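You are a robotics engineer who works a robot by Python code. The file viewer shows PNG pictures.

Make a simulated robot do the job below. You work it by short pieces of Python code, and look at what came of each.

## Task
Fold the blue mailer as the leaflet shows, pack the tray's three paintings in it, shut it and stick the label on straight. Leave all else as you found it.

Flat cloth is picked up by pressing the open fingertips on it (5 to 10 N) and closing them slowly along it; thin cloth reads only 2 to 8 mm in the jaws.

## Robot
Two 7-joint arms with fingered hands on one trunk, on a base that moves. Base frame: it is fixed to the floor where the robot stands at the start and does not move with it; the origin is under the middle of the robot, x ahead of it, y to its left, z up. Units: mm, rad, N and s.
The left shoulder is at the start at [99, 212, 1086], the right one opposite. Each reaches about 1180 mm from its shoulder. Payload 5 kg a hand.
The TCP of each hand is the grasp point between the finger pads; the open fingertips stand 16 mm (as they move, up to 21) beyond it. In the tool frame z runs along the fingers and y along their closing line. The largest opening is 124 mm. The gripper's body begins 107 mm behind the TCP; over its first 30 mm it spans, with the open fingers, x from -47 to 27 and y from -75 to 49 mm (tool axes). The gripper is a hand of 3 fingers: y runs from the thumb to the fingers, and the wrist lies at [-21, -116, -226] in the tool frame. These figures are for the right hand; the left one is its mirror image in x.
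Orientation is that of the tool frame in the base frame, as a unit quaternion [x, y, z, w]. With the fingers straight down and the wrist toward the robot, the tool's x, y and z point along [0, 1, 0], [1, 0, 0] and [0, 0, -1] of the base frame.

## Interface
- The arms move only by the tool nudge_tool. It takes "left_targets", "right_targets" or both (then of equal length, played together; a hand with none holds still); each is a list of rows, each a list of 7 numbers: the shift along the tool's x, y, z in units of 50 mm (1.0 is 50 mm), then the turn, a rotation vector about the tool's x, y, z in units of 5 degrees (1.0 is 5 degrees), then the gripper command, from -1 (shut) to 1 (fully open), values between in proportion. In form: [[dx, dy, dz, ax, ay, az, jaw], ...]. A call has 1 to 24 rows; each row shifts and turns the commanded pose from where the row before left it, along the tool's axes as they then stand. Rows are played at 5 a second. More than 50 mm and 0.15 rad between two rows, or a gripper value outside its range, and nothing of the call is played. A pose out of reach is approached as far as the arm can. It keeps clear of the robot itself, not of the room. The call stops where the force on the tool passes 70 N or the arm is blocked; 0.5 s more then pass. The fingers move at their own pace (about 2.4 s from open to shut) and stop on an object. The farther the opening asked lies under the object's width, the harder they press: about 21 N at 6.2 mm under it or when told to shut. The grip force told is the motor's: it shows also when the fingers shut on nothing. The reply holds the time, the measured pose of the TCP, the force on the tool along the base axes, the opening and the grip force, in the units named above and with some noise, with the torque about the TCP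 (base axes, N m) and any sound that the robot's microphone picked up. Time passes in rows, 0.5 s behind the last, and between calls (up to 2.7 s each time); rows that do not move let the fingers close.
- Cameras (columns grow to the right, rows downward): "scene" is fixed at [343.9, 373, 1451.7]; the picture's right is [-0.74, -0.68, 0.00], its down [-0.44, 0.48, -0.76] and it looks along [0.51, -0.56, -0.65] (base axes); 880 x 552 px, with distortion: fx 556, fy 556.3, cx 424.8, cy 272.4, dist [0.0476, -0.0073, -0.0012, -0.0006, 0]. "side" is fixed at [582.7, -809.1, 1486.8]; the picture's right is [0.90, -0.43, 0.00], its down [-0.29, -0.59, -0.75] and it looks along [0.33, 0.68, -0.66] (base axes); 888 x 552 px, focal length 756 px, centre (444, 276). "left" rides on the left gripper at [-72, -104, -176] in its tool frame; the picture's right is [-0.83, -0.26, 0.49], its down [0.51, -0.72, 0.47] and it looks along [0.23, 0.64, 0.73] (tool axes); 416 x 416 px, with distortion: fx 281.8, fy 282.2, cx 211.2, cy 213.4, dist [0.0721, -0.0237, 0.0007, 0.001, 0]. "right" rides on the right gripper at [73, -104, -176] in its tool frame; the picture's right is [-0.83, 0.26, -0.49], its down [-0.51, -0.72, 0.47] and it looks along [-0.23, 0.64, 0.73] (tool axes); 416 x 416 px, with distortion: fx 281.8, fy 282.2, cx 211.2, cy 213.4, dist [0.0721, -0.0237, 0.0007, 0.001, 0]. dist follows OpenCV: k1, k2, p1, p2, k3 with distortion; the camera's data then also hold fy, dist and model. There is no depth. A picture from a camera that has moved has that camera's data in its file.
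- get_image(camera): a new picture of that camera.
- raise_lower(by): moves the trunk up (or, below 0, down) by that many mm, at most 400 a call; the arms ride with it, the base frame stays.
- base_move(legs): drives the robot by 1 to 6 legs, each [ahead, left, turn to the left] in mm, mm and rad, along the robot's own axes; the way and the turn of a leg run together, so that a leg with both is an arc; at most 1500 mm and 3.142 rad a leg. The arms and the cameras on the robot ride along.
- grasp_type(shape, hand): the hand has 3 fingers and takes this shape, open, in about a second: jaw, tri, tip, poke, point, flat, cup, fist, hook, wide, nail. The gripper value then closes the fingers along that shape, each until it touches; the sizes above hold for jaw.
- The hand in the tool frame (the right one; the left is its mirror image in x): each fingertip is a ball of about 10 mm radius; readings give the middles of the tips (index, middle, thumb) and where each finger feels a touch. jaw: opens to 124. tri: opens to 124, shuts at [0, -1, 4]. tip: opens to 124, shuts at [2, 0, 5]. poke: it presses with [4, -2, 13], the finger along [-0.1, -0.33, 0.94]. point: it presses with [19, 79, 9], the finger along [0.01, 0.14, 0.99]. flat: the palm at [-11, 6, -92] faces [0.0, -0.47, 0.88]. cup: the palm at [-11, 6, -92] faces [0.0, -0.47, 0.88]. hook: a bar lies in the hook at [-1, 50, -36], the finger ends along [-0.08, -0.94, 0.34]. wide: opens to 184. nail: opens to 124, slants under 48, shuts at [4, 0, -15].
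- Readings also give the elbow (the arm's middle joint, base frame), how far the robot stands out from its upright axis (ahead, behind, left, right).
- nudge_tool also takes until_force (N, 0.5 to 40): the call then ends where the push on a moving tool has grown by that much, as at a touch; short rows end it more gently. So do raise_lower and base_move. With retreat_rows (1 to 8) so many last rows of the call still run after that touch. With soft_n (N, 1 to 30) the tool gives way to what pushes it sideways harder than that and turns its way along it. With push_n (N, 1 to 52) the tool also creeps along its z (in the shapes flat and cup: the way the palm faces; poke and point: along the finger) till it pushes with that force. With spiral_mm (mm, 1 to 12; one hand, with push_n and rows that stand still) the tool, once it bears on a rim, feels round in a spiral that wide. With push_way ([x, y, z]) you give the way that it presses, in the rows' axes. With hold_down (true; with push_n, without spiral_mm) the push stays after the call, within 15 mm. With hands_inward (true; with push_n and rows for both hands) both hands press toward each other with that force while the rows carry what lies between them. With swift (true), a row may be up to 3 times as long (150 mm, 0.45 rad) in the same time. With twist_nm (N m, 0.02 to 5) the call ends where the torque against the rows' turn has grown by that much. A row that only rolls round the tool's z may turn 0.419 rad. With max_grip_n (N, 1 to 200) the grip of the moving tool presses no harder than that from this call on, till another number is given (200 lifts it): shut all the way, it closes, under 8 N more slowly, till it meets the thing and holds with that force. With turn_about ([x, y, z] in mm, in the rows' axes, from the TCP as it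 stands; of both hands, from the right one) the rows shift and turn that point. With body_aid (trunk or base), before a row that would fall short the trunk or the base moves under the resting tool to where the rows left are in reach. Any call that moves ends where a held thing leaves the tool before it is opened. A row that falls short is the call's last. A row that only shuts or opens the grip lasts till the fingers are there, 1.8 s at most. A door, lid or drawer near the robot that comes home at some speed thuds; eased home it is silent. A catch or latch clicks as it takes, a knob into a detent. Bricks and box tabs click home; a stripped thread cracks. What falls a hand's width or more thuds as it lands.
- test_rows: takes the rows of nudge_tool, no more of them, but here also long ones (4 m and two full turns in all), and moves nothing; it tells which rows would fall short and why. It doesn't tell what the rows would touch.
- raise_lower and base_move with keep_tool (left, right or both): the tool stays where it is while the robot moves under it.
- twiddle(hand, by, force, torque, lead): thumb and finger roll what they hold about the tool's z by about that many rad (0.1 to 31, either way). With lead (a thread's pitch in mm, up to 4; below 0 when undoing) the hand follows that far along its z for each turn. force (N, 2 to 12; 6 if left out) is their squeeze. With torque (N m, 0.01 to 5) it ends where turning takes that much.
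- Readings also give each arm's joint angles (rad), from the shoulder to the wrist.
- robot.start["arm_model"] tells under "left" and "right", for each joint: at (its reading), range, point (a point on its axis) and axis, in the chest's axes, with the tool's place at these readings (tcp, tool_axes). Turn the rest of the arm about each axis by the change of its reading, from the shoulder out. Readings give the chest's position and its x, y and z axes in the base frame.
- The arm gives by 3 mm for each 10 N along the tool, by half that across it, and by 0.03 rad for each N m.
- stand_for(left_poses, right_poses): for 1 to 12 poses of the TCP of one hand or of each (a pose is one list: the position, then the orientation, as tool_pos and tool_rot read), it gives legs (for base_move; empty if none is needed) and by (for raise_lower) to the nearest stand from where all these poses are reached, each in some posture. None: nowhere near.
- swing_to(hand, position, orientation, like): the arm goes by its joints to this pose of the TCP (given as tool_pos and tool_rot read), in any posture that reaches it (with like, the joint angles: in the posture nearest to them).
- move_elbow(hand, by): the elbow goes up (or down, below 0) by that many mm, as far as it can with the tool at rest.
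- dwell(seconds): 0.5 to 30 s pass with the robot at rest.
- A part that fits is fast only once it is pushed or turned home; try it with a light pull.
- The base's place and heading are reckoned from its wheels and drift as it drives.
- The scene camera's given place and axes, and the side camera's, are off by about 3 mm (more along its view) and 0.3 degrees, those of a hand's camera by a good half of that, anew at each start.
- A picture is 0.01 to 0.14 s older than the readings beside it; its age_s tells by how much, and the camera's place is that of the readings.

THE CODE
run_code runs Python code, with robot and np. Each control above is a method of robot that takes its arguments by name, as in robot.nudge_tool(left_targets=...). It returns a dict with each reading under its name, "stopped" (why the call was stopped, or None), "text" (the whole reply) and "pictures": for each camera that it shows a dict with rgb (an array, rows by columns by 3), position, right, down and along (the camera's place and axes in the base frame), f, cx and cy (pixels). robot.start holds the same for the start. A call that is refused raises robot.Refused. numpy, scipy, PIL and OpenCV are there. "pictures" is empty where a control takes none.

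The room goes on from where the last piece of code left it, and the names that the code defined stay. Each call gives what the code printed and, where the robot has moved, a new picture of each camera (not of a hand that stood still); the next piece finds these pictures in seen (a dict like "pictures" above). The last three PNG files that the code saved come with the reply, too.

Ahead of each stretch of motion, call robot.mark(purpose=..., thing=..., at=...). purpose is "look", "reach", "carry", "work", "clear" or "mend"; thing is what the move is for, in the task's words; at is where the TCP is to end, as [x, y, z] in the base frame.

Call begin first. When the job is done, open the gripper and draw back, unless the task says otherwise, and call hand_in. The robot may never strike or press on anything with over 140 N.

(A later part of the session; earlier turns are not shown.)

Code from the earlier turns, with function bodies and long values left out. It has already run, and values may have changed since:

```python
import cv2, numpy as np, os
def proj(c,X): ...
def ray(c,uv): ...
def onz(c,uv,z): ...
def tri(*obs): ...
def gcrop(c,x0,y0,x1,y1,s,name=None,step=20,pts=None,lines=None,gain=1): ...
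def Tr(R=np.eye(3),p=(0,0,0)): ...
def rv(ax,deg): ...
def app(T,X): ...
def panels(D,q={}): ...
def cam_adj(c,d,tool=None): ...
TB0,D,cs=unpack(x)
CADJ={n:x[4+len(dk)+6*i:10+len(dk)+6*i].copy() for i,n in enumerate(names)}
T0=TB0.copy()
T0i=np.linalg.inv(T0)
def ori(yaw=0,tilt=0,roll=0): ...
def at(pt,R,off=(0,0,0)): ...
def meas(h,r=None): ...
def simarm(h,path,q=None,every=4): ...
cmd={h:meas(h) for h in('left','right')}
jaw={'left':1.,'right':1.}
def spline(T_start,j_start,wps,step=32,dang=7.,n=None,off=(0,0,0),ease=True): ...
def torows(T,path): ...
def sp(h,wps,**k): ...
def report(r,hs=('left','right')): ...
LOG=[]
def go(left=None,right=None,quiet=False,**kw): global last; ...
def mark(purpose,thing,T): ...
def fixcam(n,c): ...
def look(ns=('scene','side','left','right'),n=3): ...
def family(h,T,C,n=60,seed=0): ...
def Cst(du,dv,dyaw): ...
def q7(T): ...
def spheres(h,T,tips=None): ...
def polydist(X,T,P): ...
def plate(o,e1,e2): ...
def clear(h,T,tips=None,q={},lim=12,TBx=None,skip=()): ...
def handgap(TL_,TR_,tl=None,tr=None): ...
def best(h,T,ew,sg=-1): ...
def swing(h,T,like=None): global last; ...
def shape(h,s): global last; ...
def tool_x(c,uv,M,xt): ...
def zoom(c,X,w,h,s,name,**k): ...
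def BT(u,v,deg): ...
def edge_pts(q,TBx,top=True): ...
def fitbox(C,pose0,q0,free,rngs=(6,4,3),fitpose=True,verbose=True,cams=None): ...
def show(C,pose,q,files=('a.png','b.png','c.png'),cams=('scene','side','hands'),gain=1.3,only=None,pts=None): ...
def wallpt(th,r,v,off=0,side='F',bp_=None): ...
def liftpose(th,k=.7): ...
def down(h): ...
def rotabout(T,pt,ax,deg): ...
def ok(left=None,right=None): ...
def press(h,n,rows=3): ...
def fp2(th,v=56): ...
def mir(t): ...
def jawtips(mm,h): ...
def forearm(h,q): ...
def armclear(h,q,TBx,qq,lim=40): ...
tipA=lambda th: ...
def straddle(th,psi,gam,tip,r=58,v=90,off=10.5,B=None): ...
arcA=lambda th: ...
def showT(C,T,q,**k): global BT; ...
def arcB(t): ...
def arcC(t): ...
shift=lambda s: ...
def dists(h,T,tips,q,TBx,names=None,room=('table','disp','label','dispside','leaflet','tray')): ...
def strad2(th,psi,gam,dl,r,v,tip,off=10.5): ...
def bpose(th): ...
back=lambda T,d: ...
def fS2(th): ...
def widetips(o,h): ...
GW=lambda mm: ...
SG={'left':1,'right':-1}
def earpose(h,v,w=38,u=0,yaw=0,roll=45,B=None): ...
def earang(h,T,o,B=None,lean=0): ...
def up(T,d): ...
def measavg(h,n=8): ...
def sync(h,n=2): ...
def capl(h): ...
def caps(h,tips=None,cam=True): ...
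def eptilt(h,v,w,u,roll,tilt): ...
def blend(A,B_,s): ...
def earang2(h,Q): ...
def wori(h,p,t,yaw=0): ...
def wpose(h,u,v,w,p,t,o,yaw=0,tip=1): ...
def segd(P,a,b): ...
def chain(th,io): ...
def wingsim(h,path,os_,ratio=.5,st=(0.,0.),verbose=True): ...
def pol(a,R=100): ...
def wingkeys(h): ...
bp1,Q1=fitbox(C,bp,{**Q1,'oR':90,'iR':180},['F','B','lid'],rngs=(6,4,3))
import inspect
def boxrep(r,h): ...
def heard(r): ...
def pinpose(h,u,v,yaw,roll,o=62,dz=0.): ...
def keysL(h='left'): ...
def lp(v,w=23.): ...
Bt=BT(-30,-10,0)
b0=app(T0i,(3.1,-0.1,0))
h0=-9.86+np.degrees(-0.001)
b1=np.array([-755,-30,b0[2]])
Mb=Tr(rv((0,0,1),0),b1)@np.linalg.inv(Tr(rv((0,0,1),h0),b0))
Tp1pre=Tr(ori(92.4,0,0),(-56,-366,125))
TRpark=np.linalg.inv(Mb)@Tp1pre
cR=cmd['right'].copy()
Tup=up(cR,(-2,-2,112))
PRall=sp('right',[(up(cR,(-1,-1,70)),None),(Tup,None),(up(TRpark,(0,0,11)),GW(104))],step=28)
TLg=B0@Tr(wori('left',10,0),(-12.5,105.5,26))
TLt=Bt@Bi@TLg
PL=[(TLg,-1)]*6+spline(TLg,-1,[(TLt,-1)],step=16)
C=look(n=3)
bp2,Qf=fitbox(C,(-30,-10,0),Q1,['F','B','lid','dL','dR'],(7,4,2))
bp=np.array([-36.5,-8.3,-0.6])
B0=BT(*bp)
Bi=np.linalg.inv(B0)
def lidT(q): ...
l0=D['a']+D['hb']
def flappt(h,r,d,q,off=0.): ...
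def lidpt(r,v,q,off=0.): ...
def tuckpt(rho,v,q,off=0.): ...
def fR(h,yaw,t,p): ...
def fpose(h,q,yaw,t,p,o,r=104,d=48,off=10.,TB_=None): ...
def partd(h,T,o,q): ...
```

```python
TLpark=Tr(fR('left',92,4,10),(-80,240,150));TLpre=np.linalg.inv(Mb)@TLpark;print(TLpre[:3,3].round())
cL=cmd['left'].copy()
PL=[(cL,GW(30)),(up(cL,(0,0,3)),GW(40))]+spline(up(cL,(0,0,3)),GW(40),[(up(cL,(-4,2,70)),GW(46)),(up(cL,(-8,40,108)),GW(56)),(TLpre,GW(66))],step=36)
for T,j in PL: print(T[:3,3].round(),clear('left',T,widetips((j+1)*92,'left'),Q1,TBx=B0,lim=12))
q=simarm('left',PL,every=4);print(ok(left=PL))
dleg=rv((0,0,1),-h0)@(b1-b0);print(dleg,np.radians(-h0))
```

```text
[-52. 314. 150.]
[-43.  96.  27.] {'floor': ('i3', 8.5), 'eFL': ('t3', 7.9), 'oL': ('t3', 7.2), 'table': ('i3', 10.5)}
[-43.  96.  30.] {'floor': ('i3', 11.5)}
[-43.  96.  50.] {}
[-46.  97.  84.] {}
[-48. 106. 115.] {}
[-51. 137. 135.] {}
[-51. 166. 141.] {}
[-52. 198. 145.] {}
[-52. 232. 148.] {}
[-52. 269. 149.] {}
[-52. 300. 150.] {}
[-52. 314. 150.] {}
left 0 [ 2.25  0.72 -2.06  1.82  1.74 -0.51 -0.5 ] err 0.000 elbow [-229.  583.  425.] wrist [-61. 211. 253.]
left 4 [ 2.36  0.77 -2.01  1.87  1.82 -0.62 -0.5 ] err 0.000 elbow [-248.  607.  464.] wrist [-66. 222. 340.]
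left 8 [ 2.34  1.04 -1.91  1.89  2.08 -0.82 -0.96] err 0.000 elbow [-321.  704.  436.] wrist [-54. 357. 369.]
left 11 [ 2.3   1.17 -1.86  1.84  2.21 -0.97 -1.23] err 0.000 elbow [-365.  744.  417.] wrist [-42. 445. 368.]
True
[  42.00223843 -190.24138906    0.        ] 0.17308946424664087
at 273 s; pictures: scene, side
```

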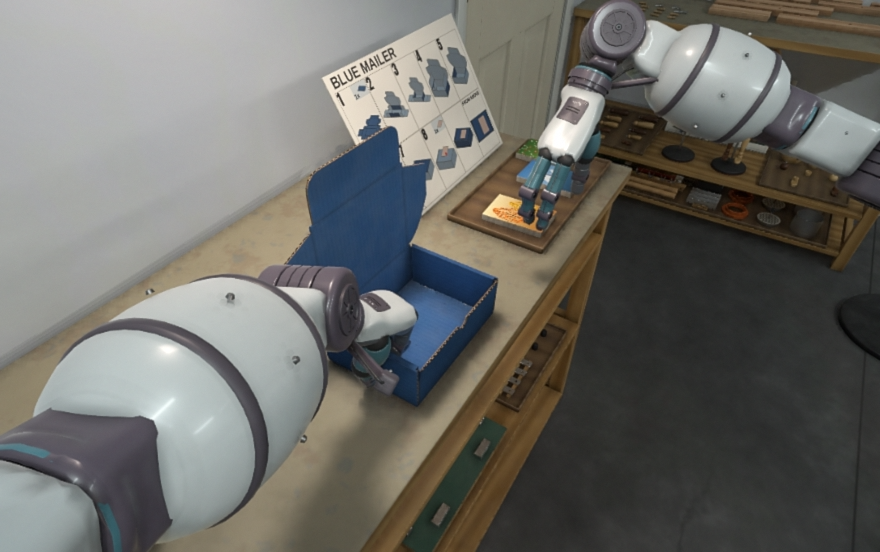

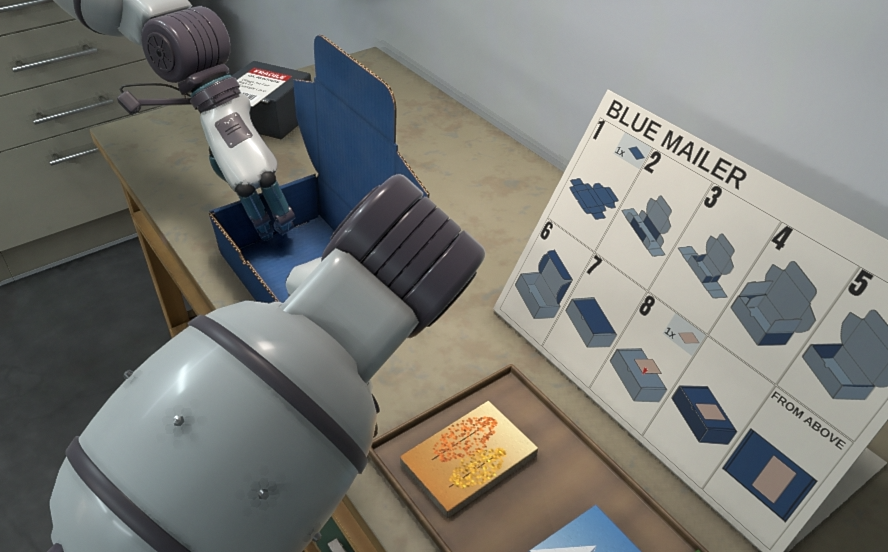

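```python
mark('clear','mailer',TLpre)
r=go(left=PL)
Cpre=look(n=4)
g=bp.copy()
bpF,Qf=fitbox(Cpre,g,{**Q1,'F':87},['B','lid','dL','dR'],(4,3,2),cams=('scene','side'))
for cs_ in(('left',),('right',),('left','right'),None):
    print(cs_,end=' ');fitbox(Cpre,bpF,Qf,[],(4,3,2),cams=cs_)
show(Cpre,bpF,Qf,files=('a.png','b.png'),cams=('scene','hands'))
```

```text
t 277.0 stopped: None ["left joints allow a turn about the tool's z of: [2.443, -3.491]"]
  left tcp [-53.5 314.4 149.9] off [-1.3  0.1 -0.1] 0.4deg F [-0.7  0.6 -0.8] open 63.8 0.1 elbow [-368.  744.  415.] q [2.264, 1.175, -1.831, 1.841, 2.196, -0.965, -1.237]
     tips [[-70.0, 275.1, 146.2], [-47.8, 269.9, 150.4], [-43.6, 355.8, 143.3]] {"left joints allow a turn about the tool's z of": [2.443, -3.491]}
pose [-37.65  -6.46  -0.31] {'B': (84.2, 7), 'lid': (4.4, 4), 'dL': (2.0, 43), 'dR': (0.2, 26)} n 359 med 0.23
('left',) pose [-35.34  -6.66   1.06] {} n 111 med 0.3
('right',) pose [-39.1   -6.18  -0.67] {} n 130 med 0.2
('left', 'right') pose [-37.19  -6.3    0.27] {} n 215 med 0.2
None pose [-37.67  -6.44  -0.25] {} n 563 med 0.22
at 277 s; pictures: scene, left, side, a.png, b.png
```

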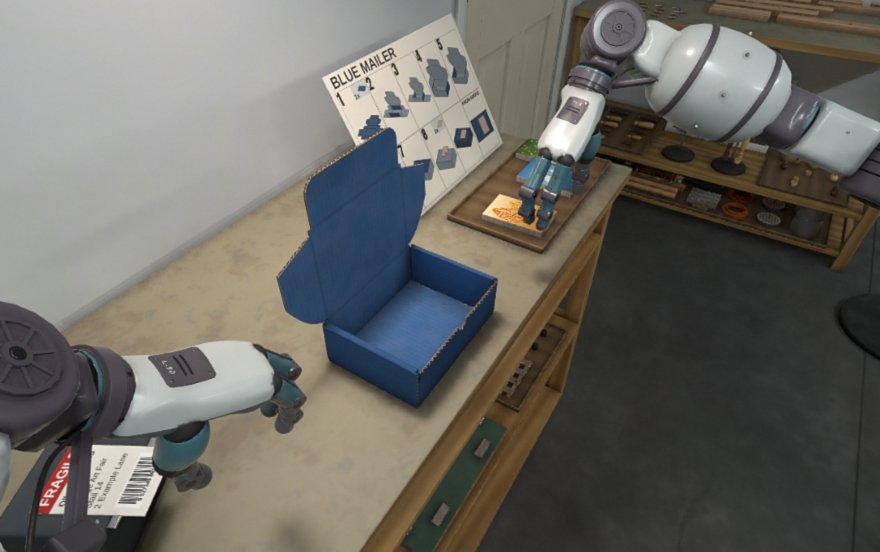

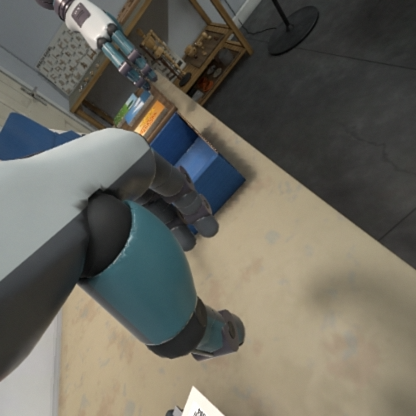

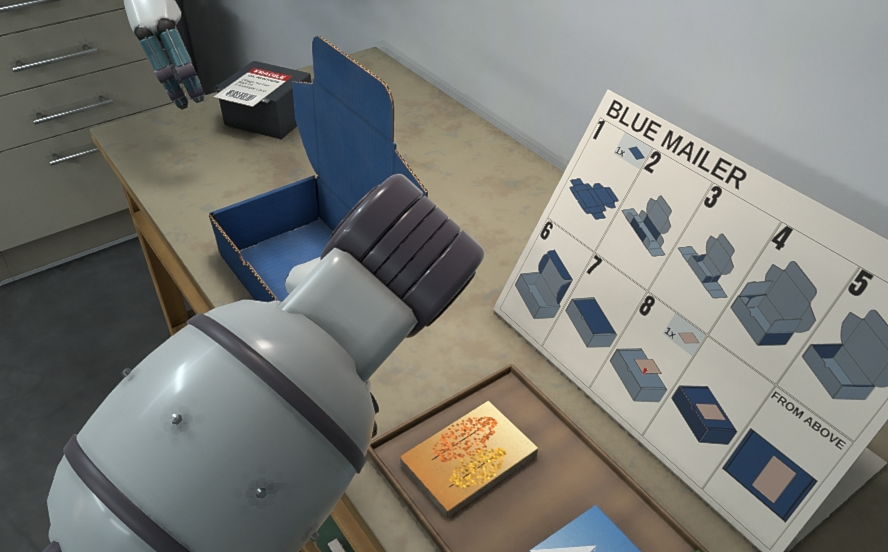

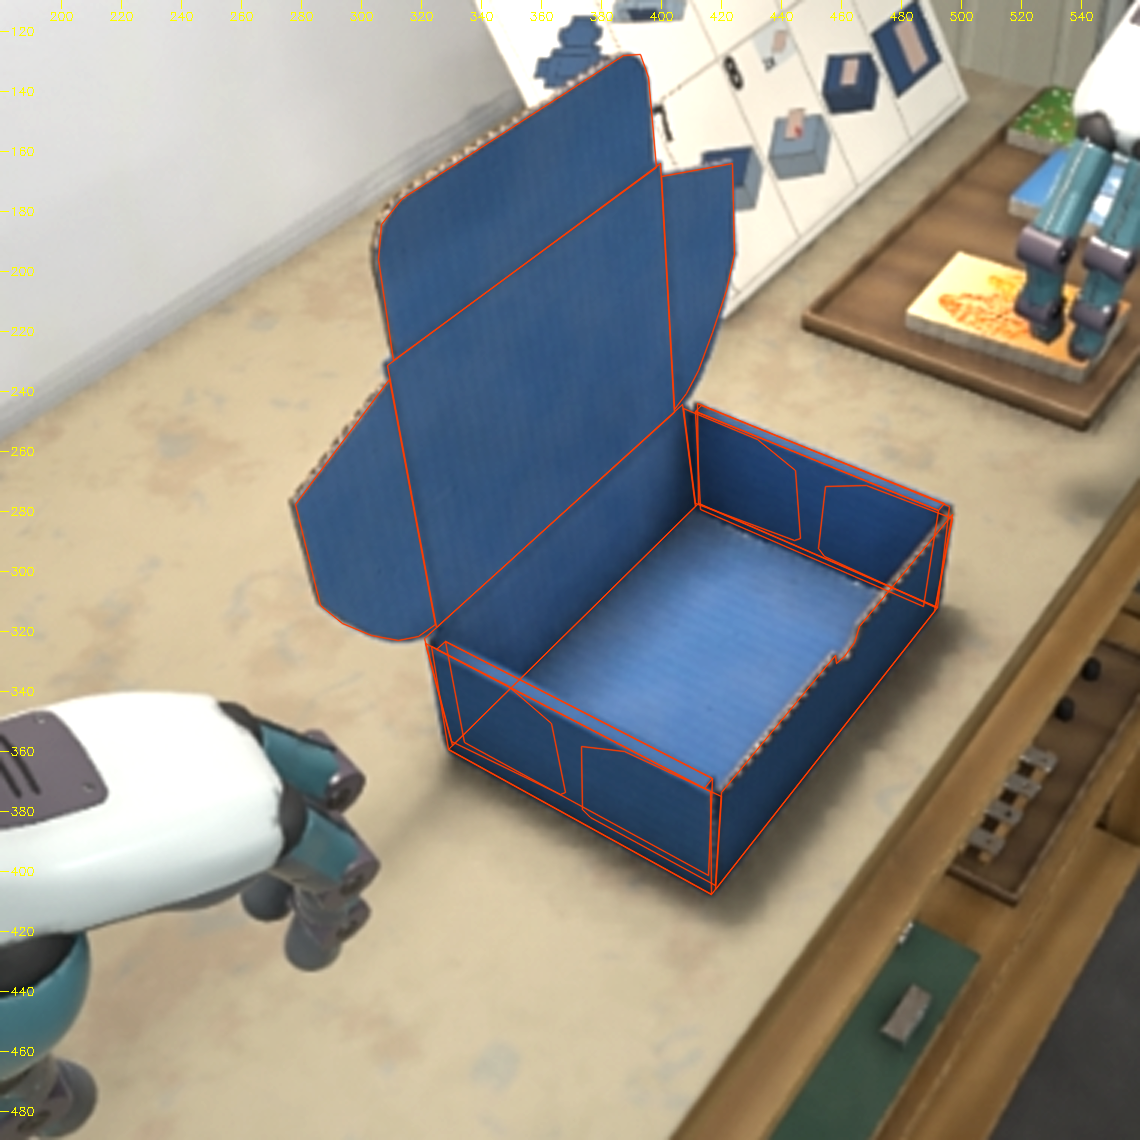

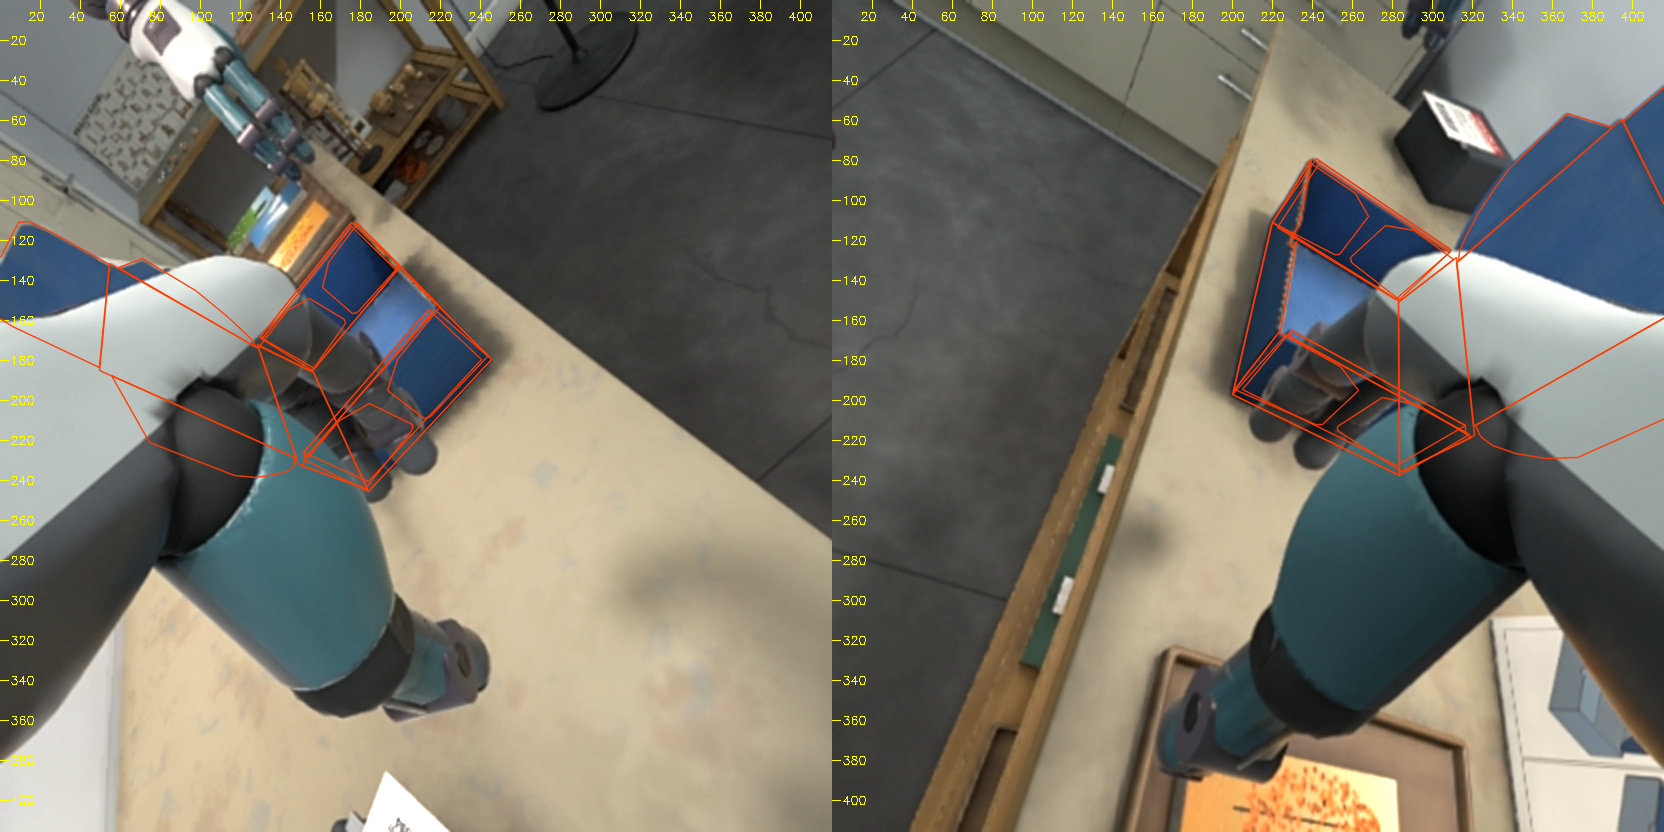

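```python
bp=np.array([-37.67,-6.44,-0.25]);B0=BT(*bp);Bi=np.linalg.inv(B0);Q1.update(F=87,B=85.2,lid=3.2,dL=1,dR=0)
T0f=T0.copy();T0fi=T0i.copy()
def fixcam(n,c):
    c=cam_adj(c,CADJ[n]);Ti=T0fi if n in('scene','side') else T0i
    c['position']=app(Ti,c['position'])
    for k in('right','down','along'): c[k]=Ti[:3,:3]@c[k]
    return c
leg=rv((0,0,1),h0/2)@dleg
cmdpre={h:cmd[h].copy() for h in cmd};measpre={h:meas(h) for h in cmd}
mark('reach','orange painting',Tp1pre)
r=robot.base_move(legs=[[float(leg[0]),float(leg[1]),float(np.radians(-h0))]]);last=r;LOG.append(r)
print(r['robot x, y, heading'],app(T0i,[*r['robot x, y, heading'][:2],0]).round(1),np.degrees(r['robot x, y, heading'][2])-9.86)
sync('left',1);sync('right',1);report(r)
C=look(n=4)
fitbox(C,bp,Q1,[],(4,3,2),cams=('scene','side'))
for cs_ in(('left',),('right',),('left','right')):
    print(cs_,end=' ');fitbox(C,bp,Q1,[],(6,4,3,2),cams=cs_)
show(C,bp,Q1,files=('a.png',),cams=('hands',))
```

```text
[42.7, -187.1, 0.175] [-756.6  -26.4 -820. ] 0.16676141478940565
t 279.5 stopped: None []
  left tcp [-81.2 244.1 150.1] off [0. 0. 0.] 0.0deg F [-0.3  0.2 -0.1] open 63.8 0.1 elbow [-467.  611.  417.] q [2.265, 1.175, -1.831, 1.841, 2.194, -0.967, -1.234]
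     tips [[-90.7, 202.4, 146.4], [-67.9, 201.1, 150.5], [-78.7, 286.5, 143.5]] {}
  right tcp [ -57.8 -360.8  123.4] off [0. 0. 0.] 0.0deg F [ 0.  -0.3  0.5] open 104.8 0.0 elbow [-432. -614.  218.] q [1.386, 0.946, -0.627, 1.609, 1.772, -1.621, -1.08]
     tips [[-69.4, -299.3, 118.6], [-44.3, -298.6, 119.4], [-55.3, -423.9, 119.1]] {}
pose [-37.36  -6.75  -0.15] {} n 399 med 0.21
('left',) pose [-36.51  -6.48   0.58] {} n 147 med 0.13
('right',) pose [-37.32  -4.38  -0.37] {} n 137 med 0.27
('left', 'right') pose [-36.46  -5.5    0.19] {} n 264 med 0.19
at 279 s; pictures: scene, right, left, side, a.png
```

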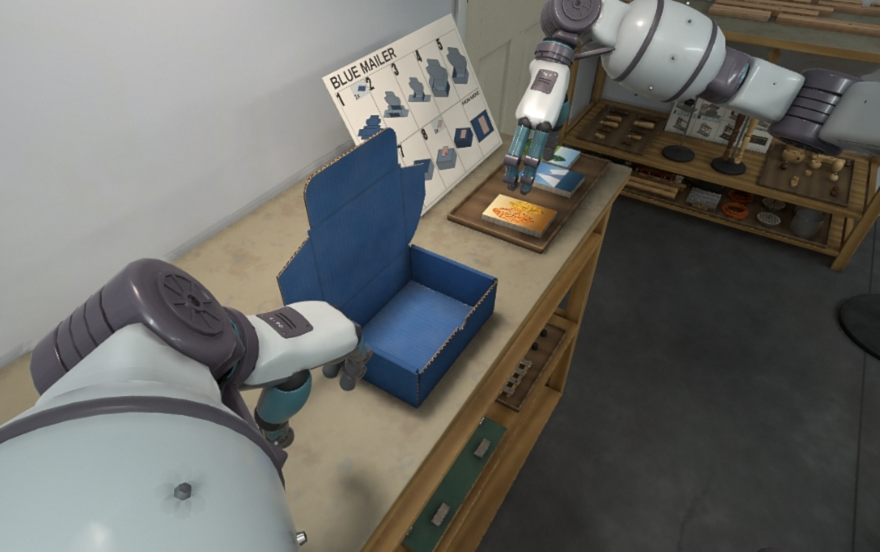

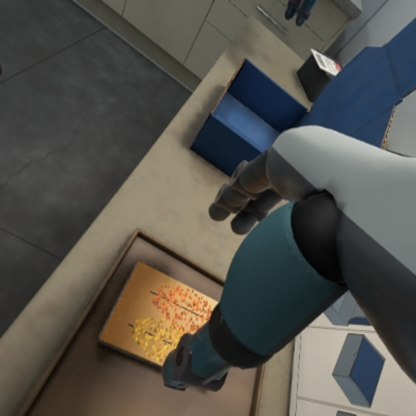

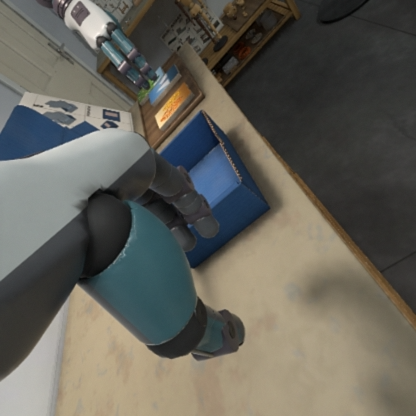

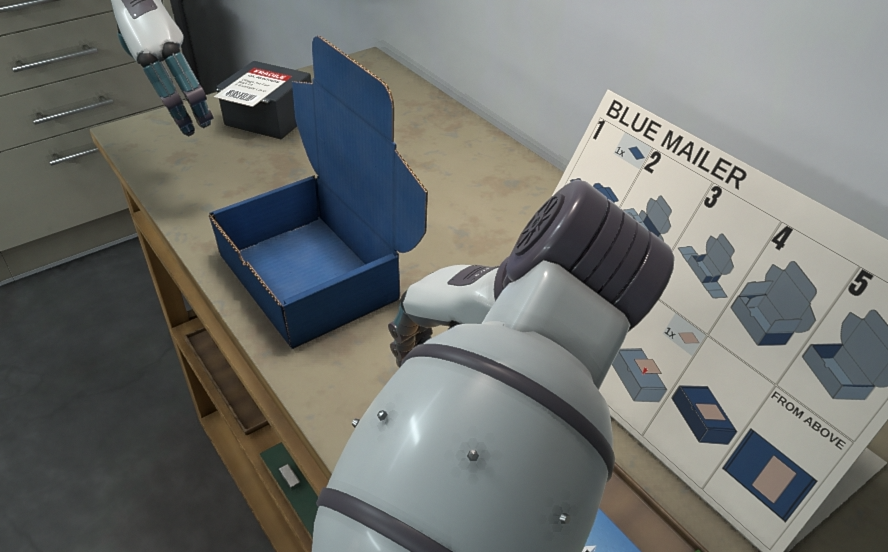

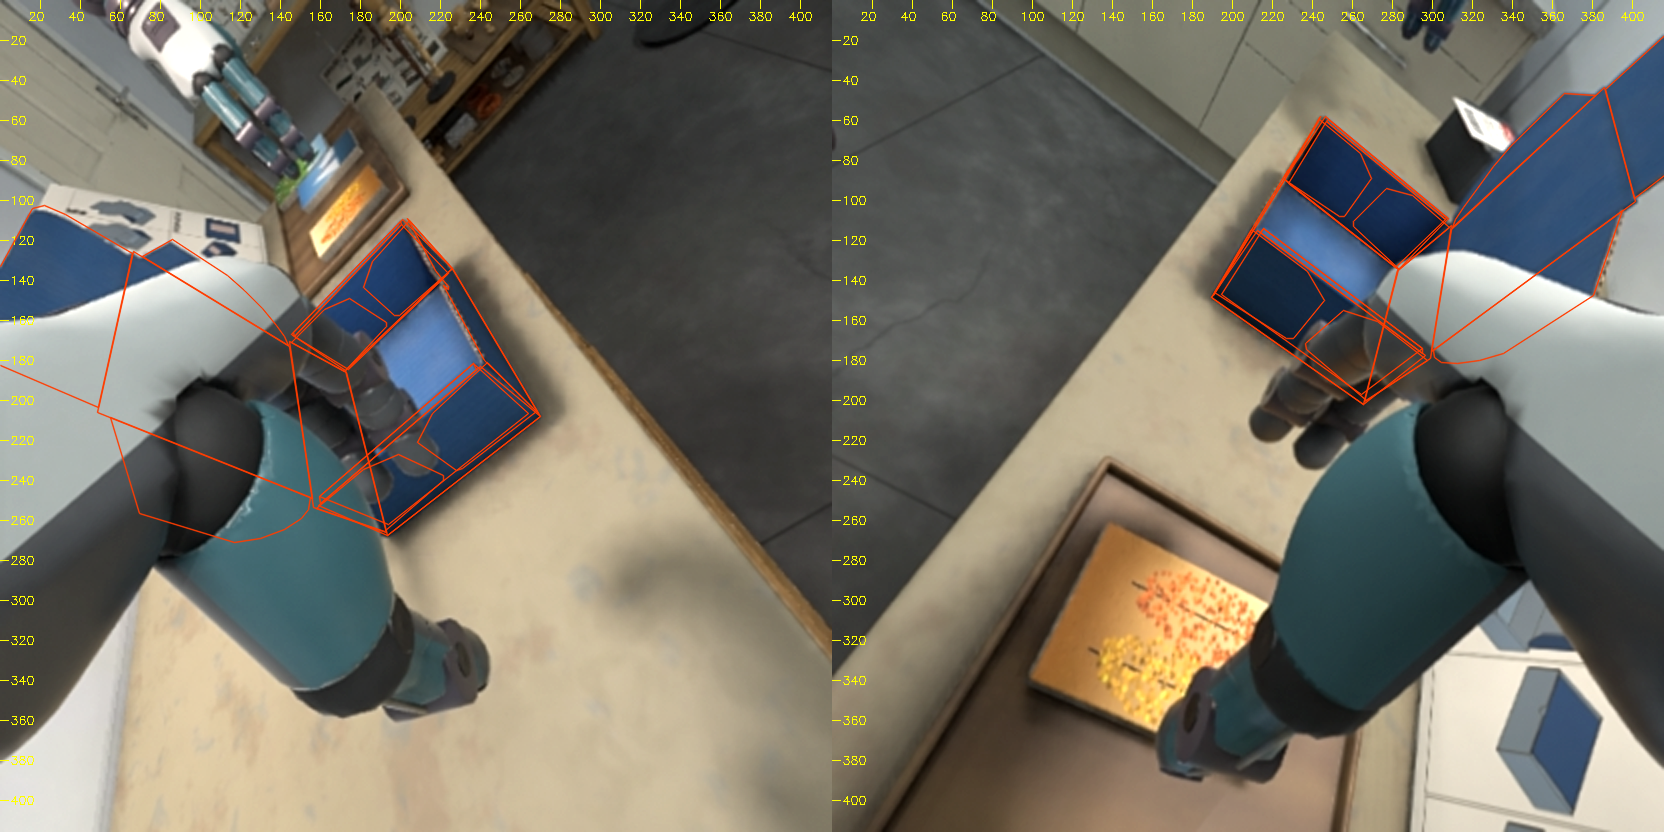

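```python
def rect(u,v,a,L=120,W=80,w=17.5):
    R=rv((0,0,1),a);return np.array([R@np.array([x*L/2,y*W/2,0])+[u,v,w] for x,y in((1,1),(1,-1),(-1,-1),(-1,1),(1,1))])
p1=(-38.5,-369.5,2.4)
Ls=[rect(*p1),rect(*p1,w=4.5),rect(-32.5,-529.5,0),rect(10,-616,0),rect(-20,-483,0,200,378,12)]
gcrop(C['right'],60,210,300,416,5,'a.png',lines=Ls,gain=1.2)
gcrop(C['scene'],435,125,625,265,6,'b.png',lines=Ls,gain=1.1)
gcrop(Cpre['right'],130,300,330,416,6,'c.png',lines=Ls,gain=1.1)
```

```text
at 279 s; pictures: a.png, b.png, c.png
```

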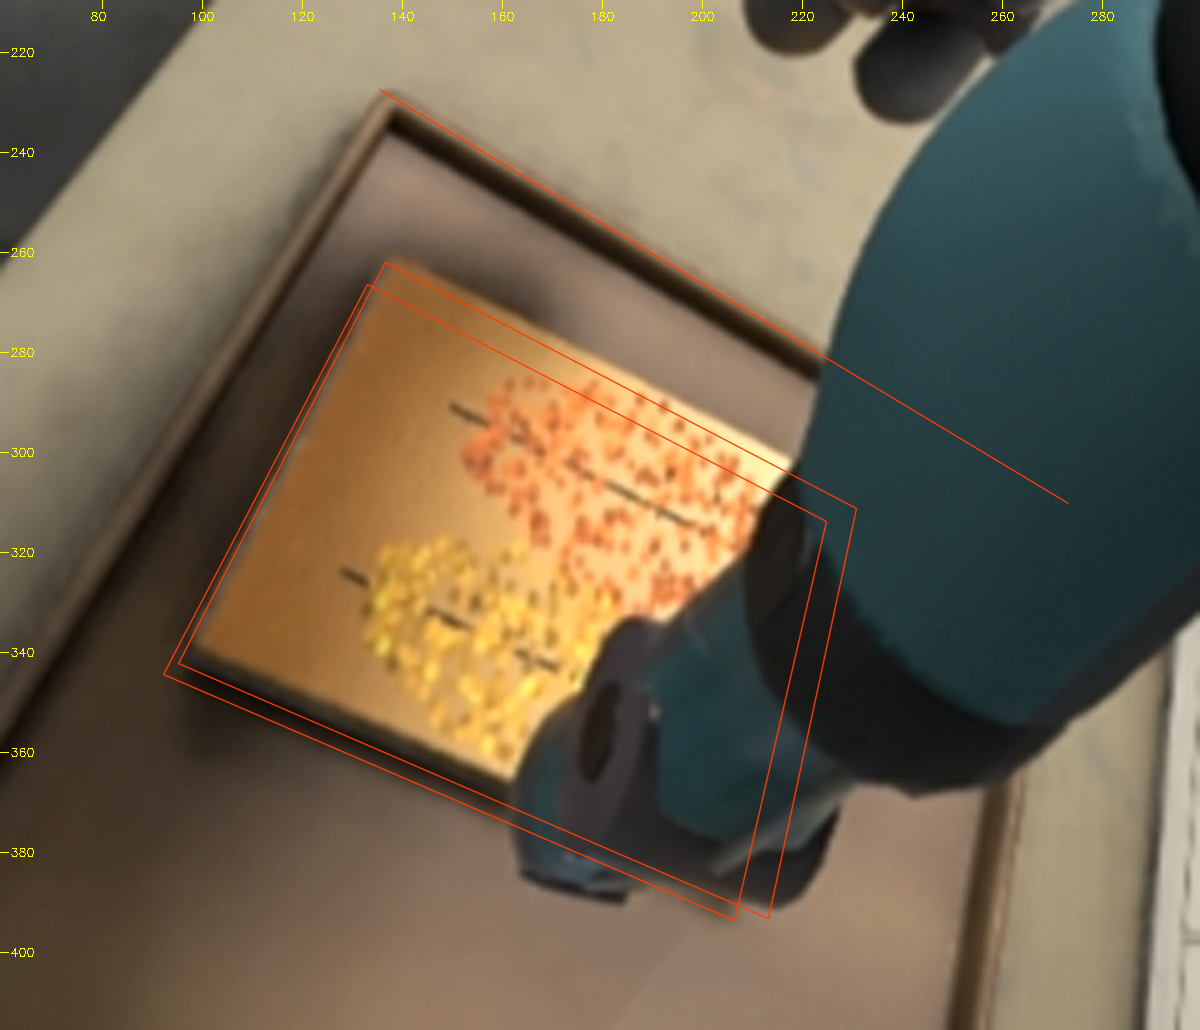

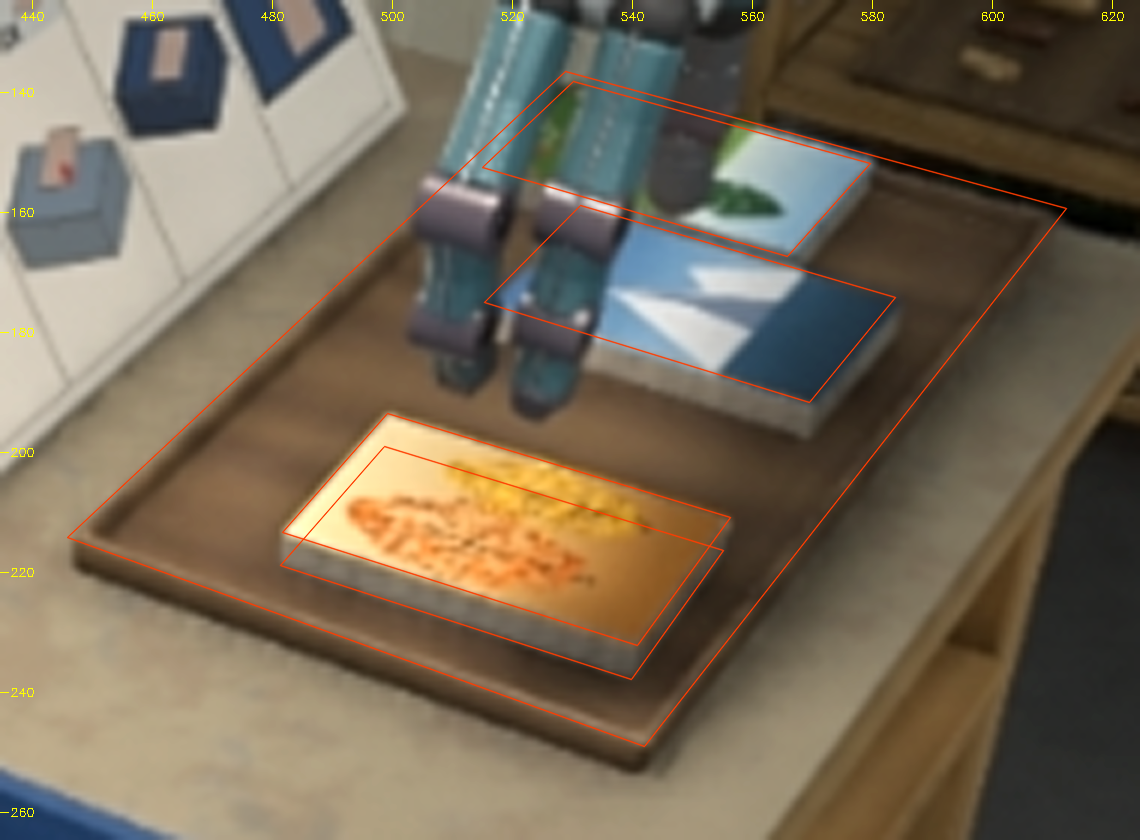

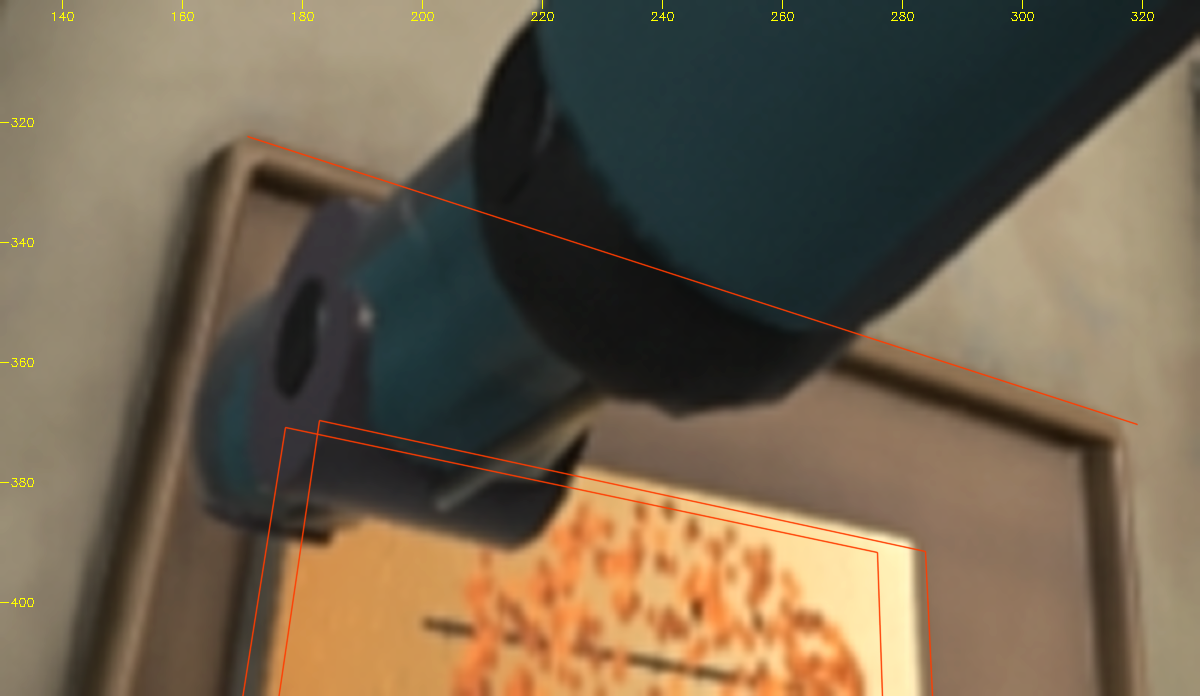

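```python
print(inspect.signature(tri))
obs={'FL':((541,232),(400,456.3)),'FR':((556.5,211),(447,510.5)),'BL':((481.8,213.5),(487.7,400.3)),'BR':((499.3,193.5),(537.3,448))}
def tri2(os_):
    A=np.zeros((3,3));b=np.zeros(3)
    for c,uv in os_:
        d=ray(c,np.array(uv,float));d=d/np.linalg.norm(d);M=np.eye(3)-np.outer(d,d);A+=M;b+=M@c['position']
    X=np.linalg.solve(A,b);return X,[round(float(np.linalg.norm(proj(c,X)-uv)),2) for c,uv in os_]
for k,(a,b) in obs.items(): X,e=tri2([(C['scene'],a),(Cpre['side'],b)]);print(k,X.round(1),e)
for z in(15,17.5):
    print(z,onz(C['right'],np.array([[137.5,261],[98.5,339.]]),z).round(1),onz(Cpre['right'],np.array([282,390.]),z).round(1))
print('tray corner',onz(C['right'],np.array([137,227.5]),12).round(1),onz(Cpre['right'],np.array([169,323.]),12).round(1),onz(C['scene'],np.array([542.5,248.]),12).round(1))
```

```text
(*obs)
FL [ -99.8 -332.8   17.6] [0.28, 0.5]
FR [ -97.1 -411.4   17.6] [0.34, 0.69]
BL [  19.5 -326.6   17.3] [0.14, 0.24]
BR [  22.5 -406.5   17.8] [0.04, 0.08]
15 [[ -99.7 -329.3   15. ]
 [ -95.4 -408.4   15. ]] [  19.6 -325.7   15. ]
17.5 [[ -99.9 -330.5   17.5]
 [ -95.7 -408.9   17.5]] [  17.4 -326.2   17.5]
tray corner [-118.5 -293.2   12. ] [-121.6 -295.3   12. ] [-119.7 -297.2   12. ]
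at 279 s; pictures: none, as the robot has not moved
```

```python
def ppose(u,v,a,fwd,w,yawx=0): 
    c=np.array([u,v,0])-fwd*rv((0,0,1),a)[:,0];return Tr(ori(90+a+yawx,0,0),(c[0],c[1],w))
Tg=ppose(-38,-367.8,3,17,21.8)
print([app(Tg,t).round(1) for t in widetips(92,'right')])
P=sp('right',[(up(Tg,(0,0,35)),GW(92)),(Tg,None)],step=26)
mark('reach','orange painting',Tg)
r=go(right=P)
C=look(('scene','right'),n=2)
gcrop(C['right'],60,130,330,416,4,'a.png',gain=1.3)
zoom(C['scene'],Tg[:3,3],150,110,7,'b.png')
```

```text
[array([ -66.9, -313.2,   17.3]), array([ -41.9, -311.9,   16.8]), array([ -52. , -424.6,   18.8])]
t 281.0 stopped: None ["right joints allow a turn about the tool's z of: [3.665, -2.094]"]
  right tcp [ -54.7 -369.7   21.2] off [ 0.2 -1.  -0.6] 0.6deg F [ 0.2 -0.2  0.2] open 91.9 0.0 elbow [-448. -607.  181.] q [1.265, 0.922, -0.641, 1.545, 1.71, -1.536, -1.211]
     tips [[-66.5, -314.1, 15.9], [-42.4, -313.8, 16.8], [-52.4, -426.5, 17.4]] {"right joints allow a turn about the tool's z of": [3.665, -2.094]}
at 281 s; pictures: scene, right, side, a.png, b.png
```

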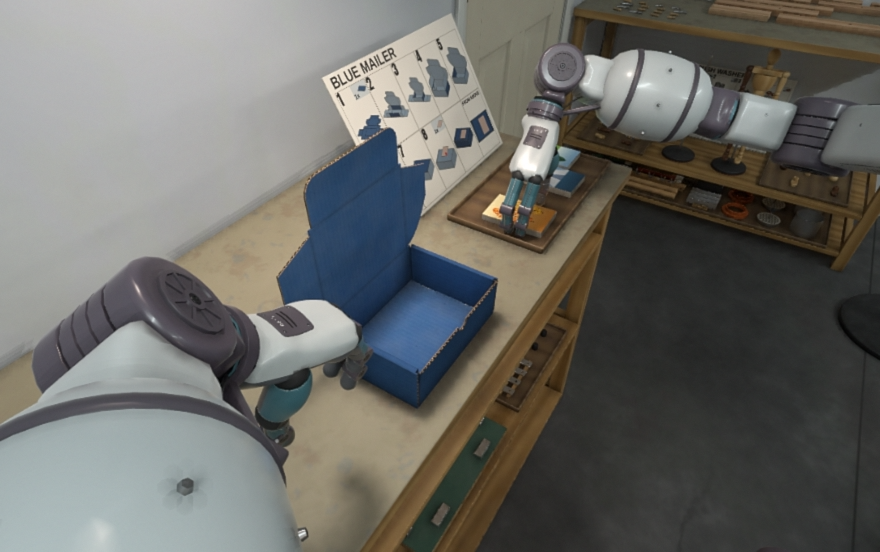

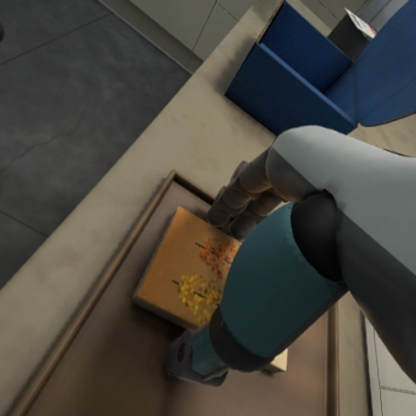

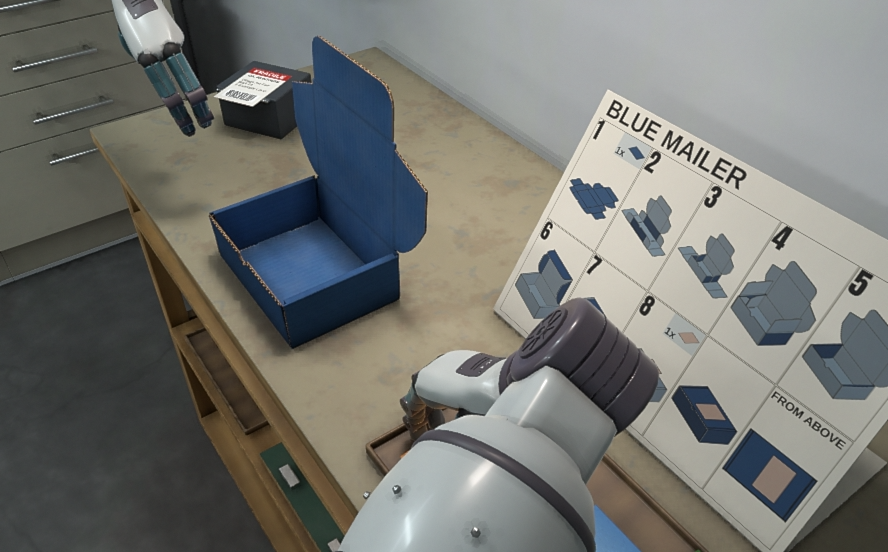

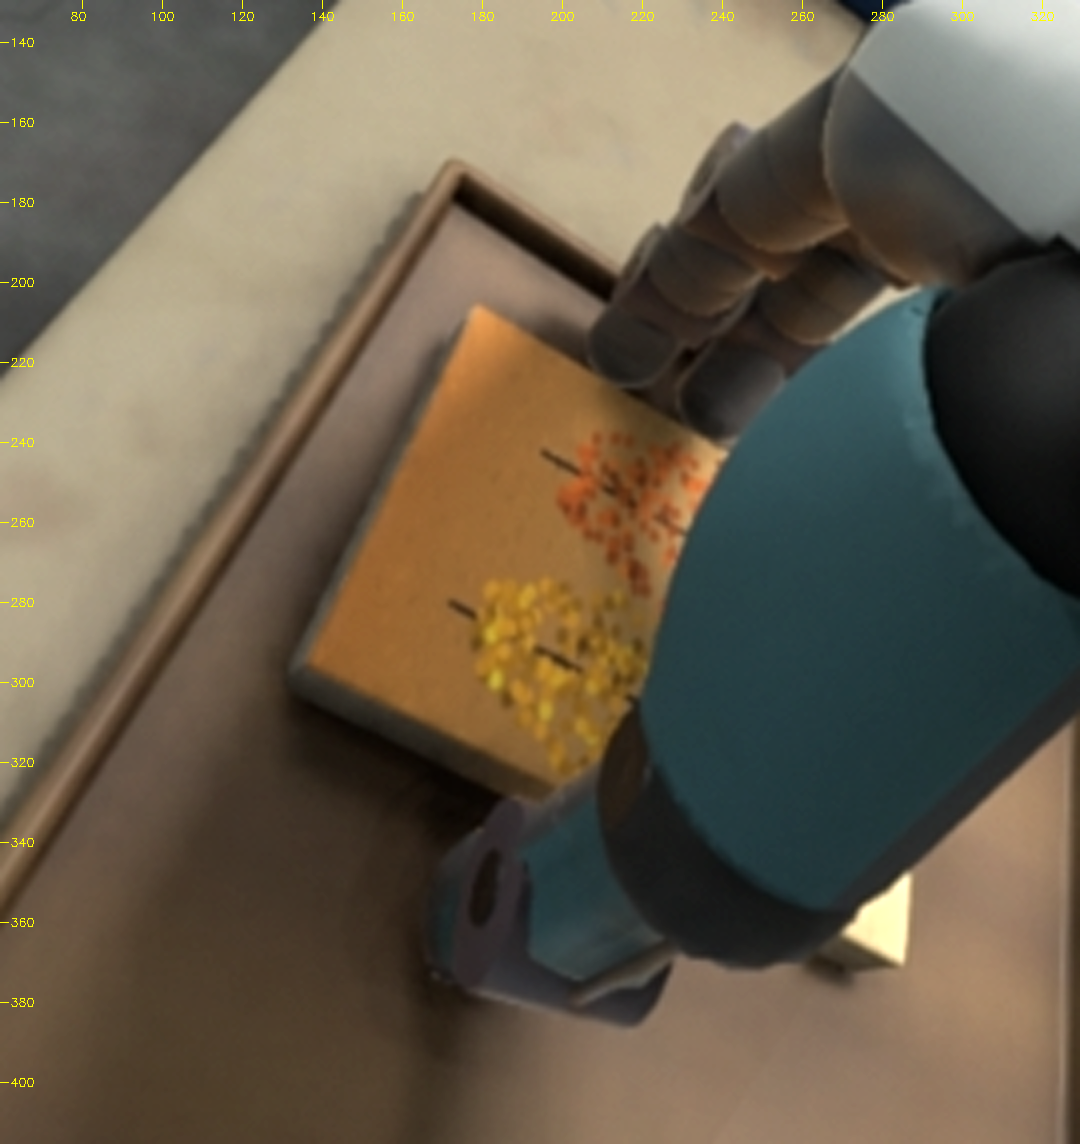

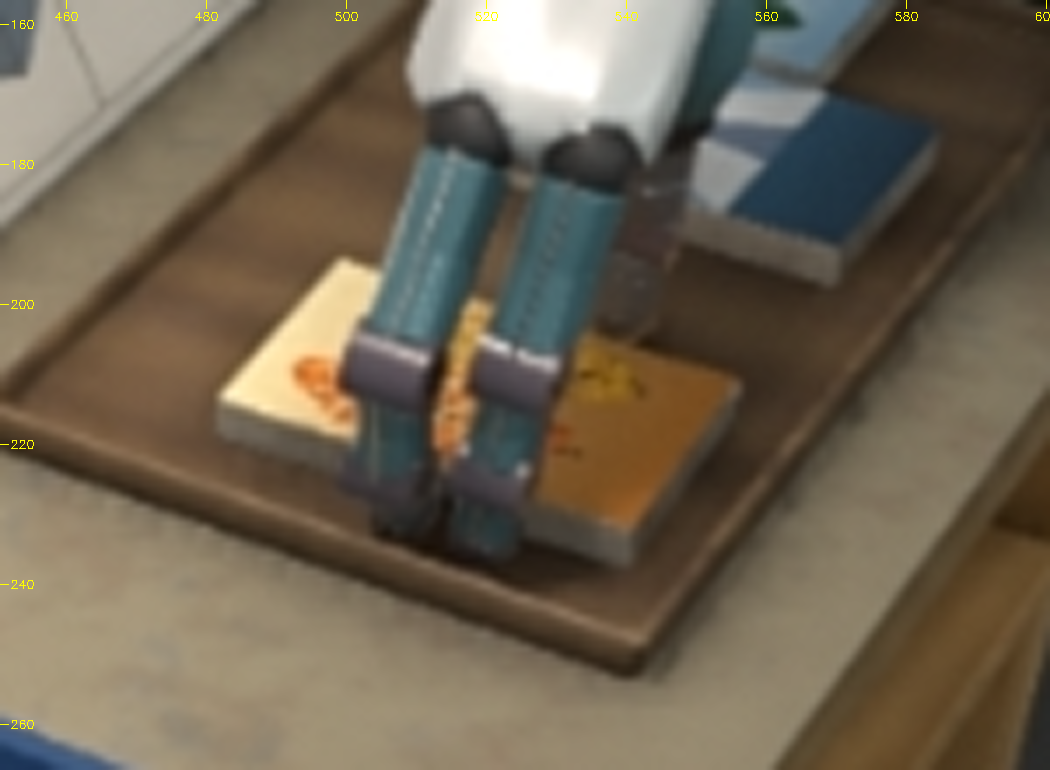

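```python
Tg2=Tr(ori(93,0.7,0),Tg[:3,3]+[0,0.4,-1.5])
mark('reach','orange painting',Tg2)
r=go(right=[(Tg2,GW(84)),(Tg2,-1),(Tg2,-1),(Tg2,-1)],max_grip_n=12)
print([None if t is None else app(meas('right'),t).round(1) for t in r.get('right_touch',[])])
```

```text
t 282.4 stopped: None ["right joints allow a turn about the tool's z of: [3.665, -2.094]"]
  right tcp [ -54.3 -369.8   21.5] off [ 0.7 -1.5  1.2] 0.3deg F [ 0.7 -1.6  3.5] open 73.1 12.6 elbow [-446. -606.  181.] q [1.267, 0.918, -0.642, 1.536, 1.714, -1.545, -1.22]
     tips [[-65.3, -324.5, 16.8], [-41.6, -323.0, 17.2], [-51.5, -418.0, 16.9]] {'right_mean force': [0.02, -0.34, 3.04], 'right_touch': [[8.5, 37.9, 4.7], [-14.7, 38.0, 3.5], [2.1, -44.9, 7.9]], "right joints allow a turn about the tool's z of": [3.665, -2.094]}
[array([ -64.7, -332.4,   17.1]), array([ -41.6, -331.1,   18.3]), array([ -54. , -414.7,   13.2])]
at 282 s; pictures: scene, right, side
```

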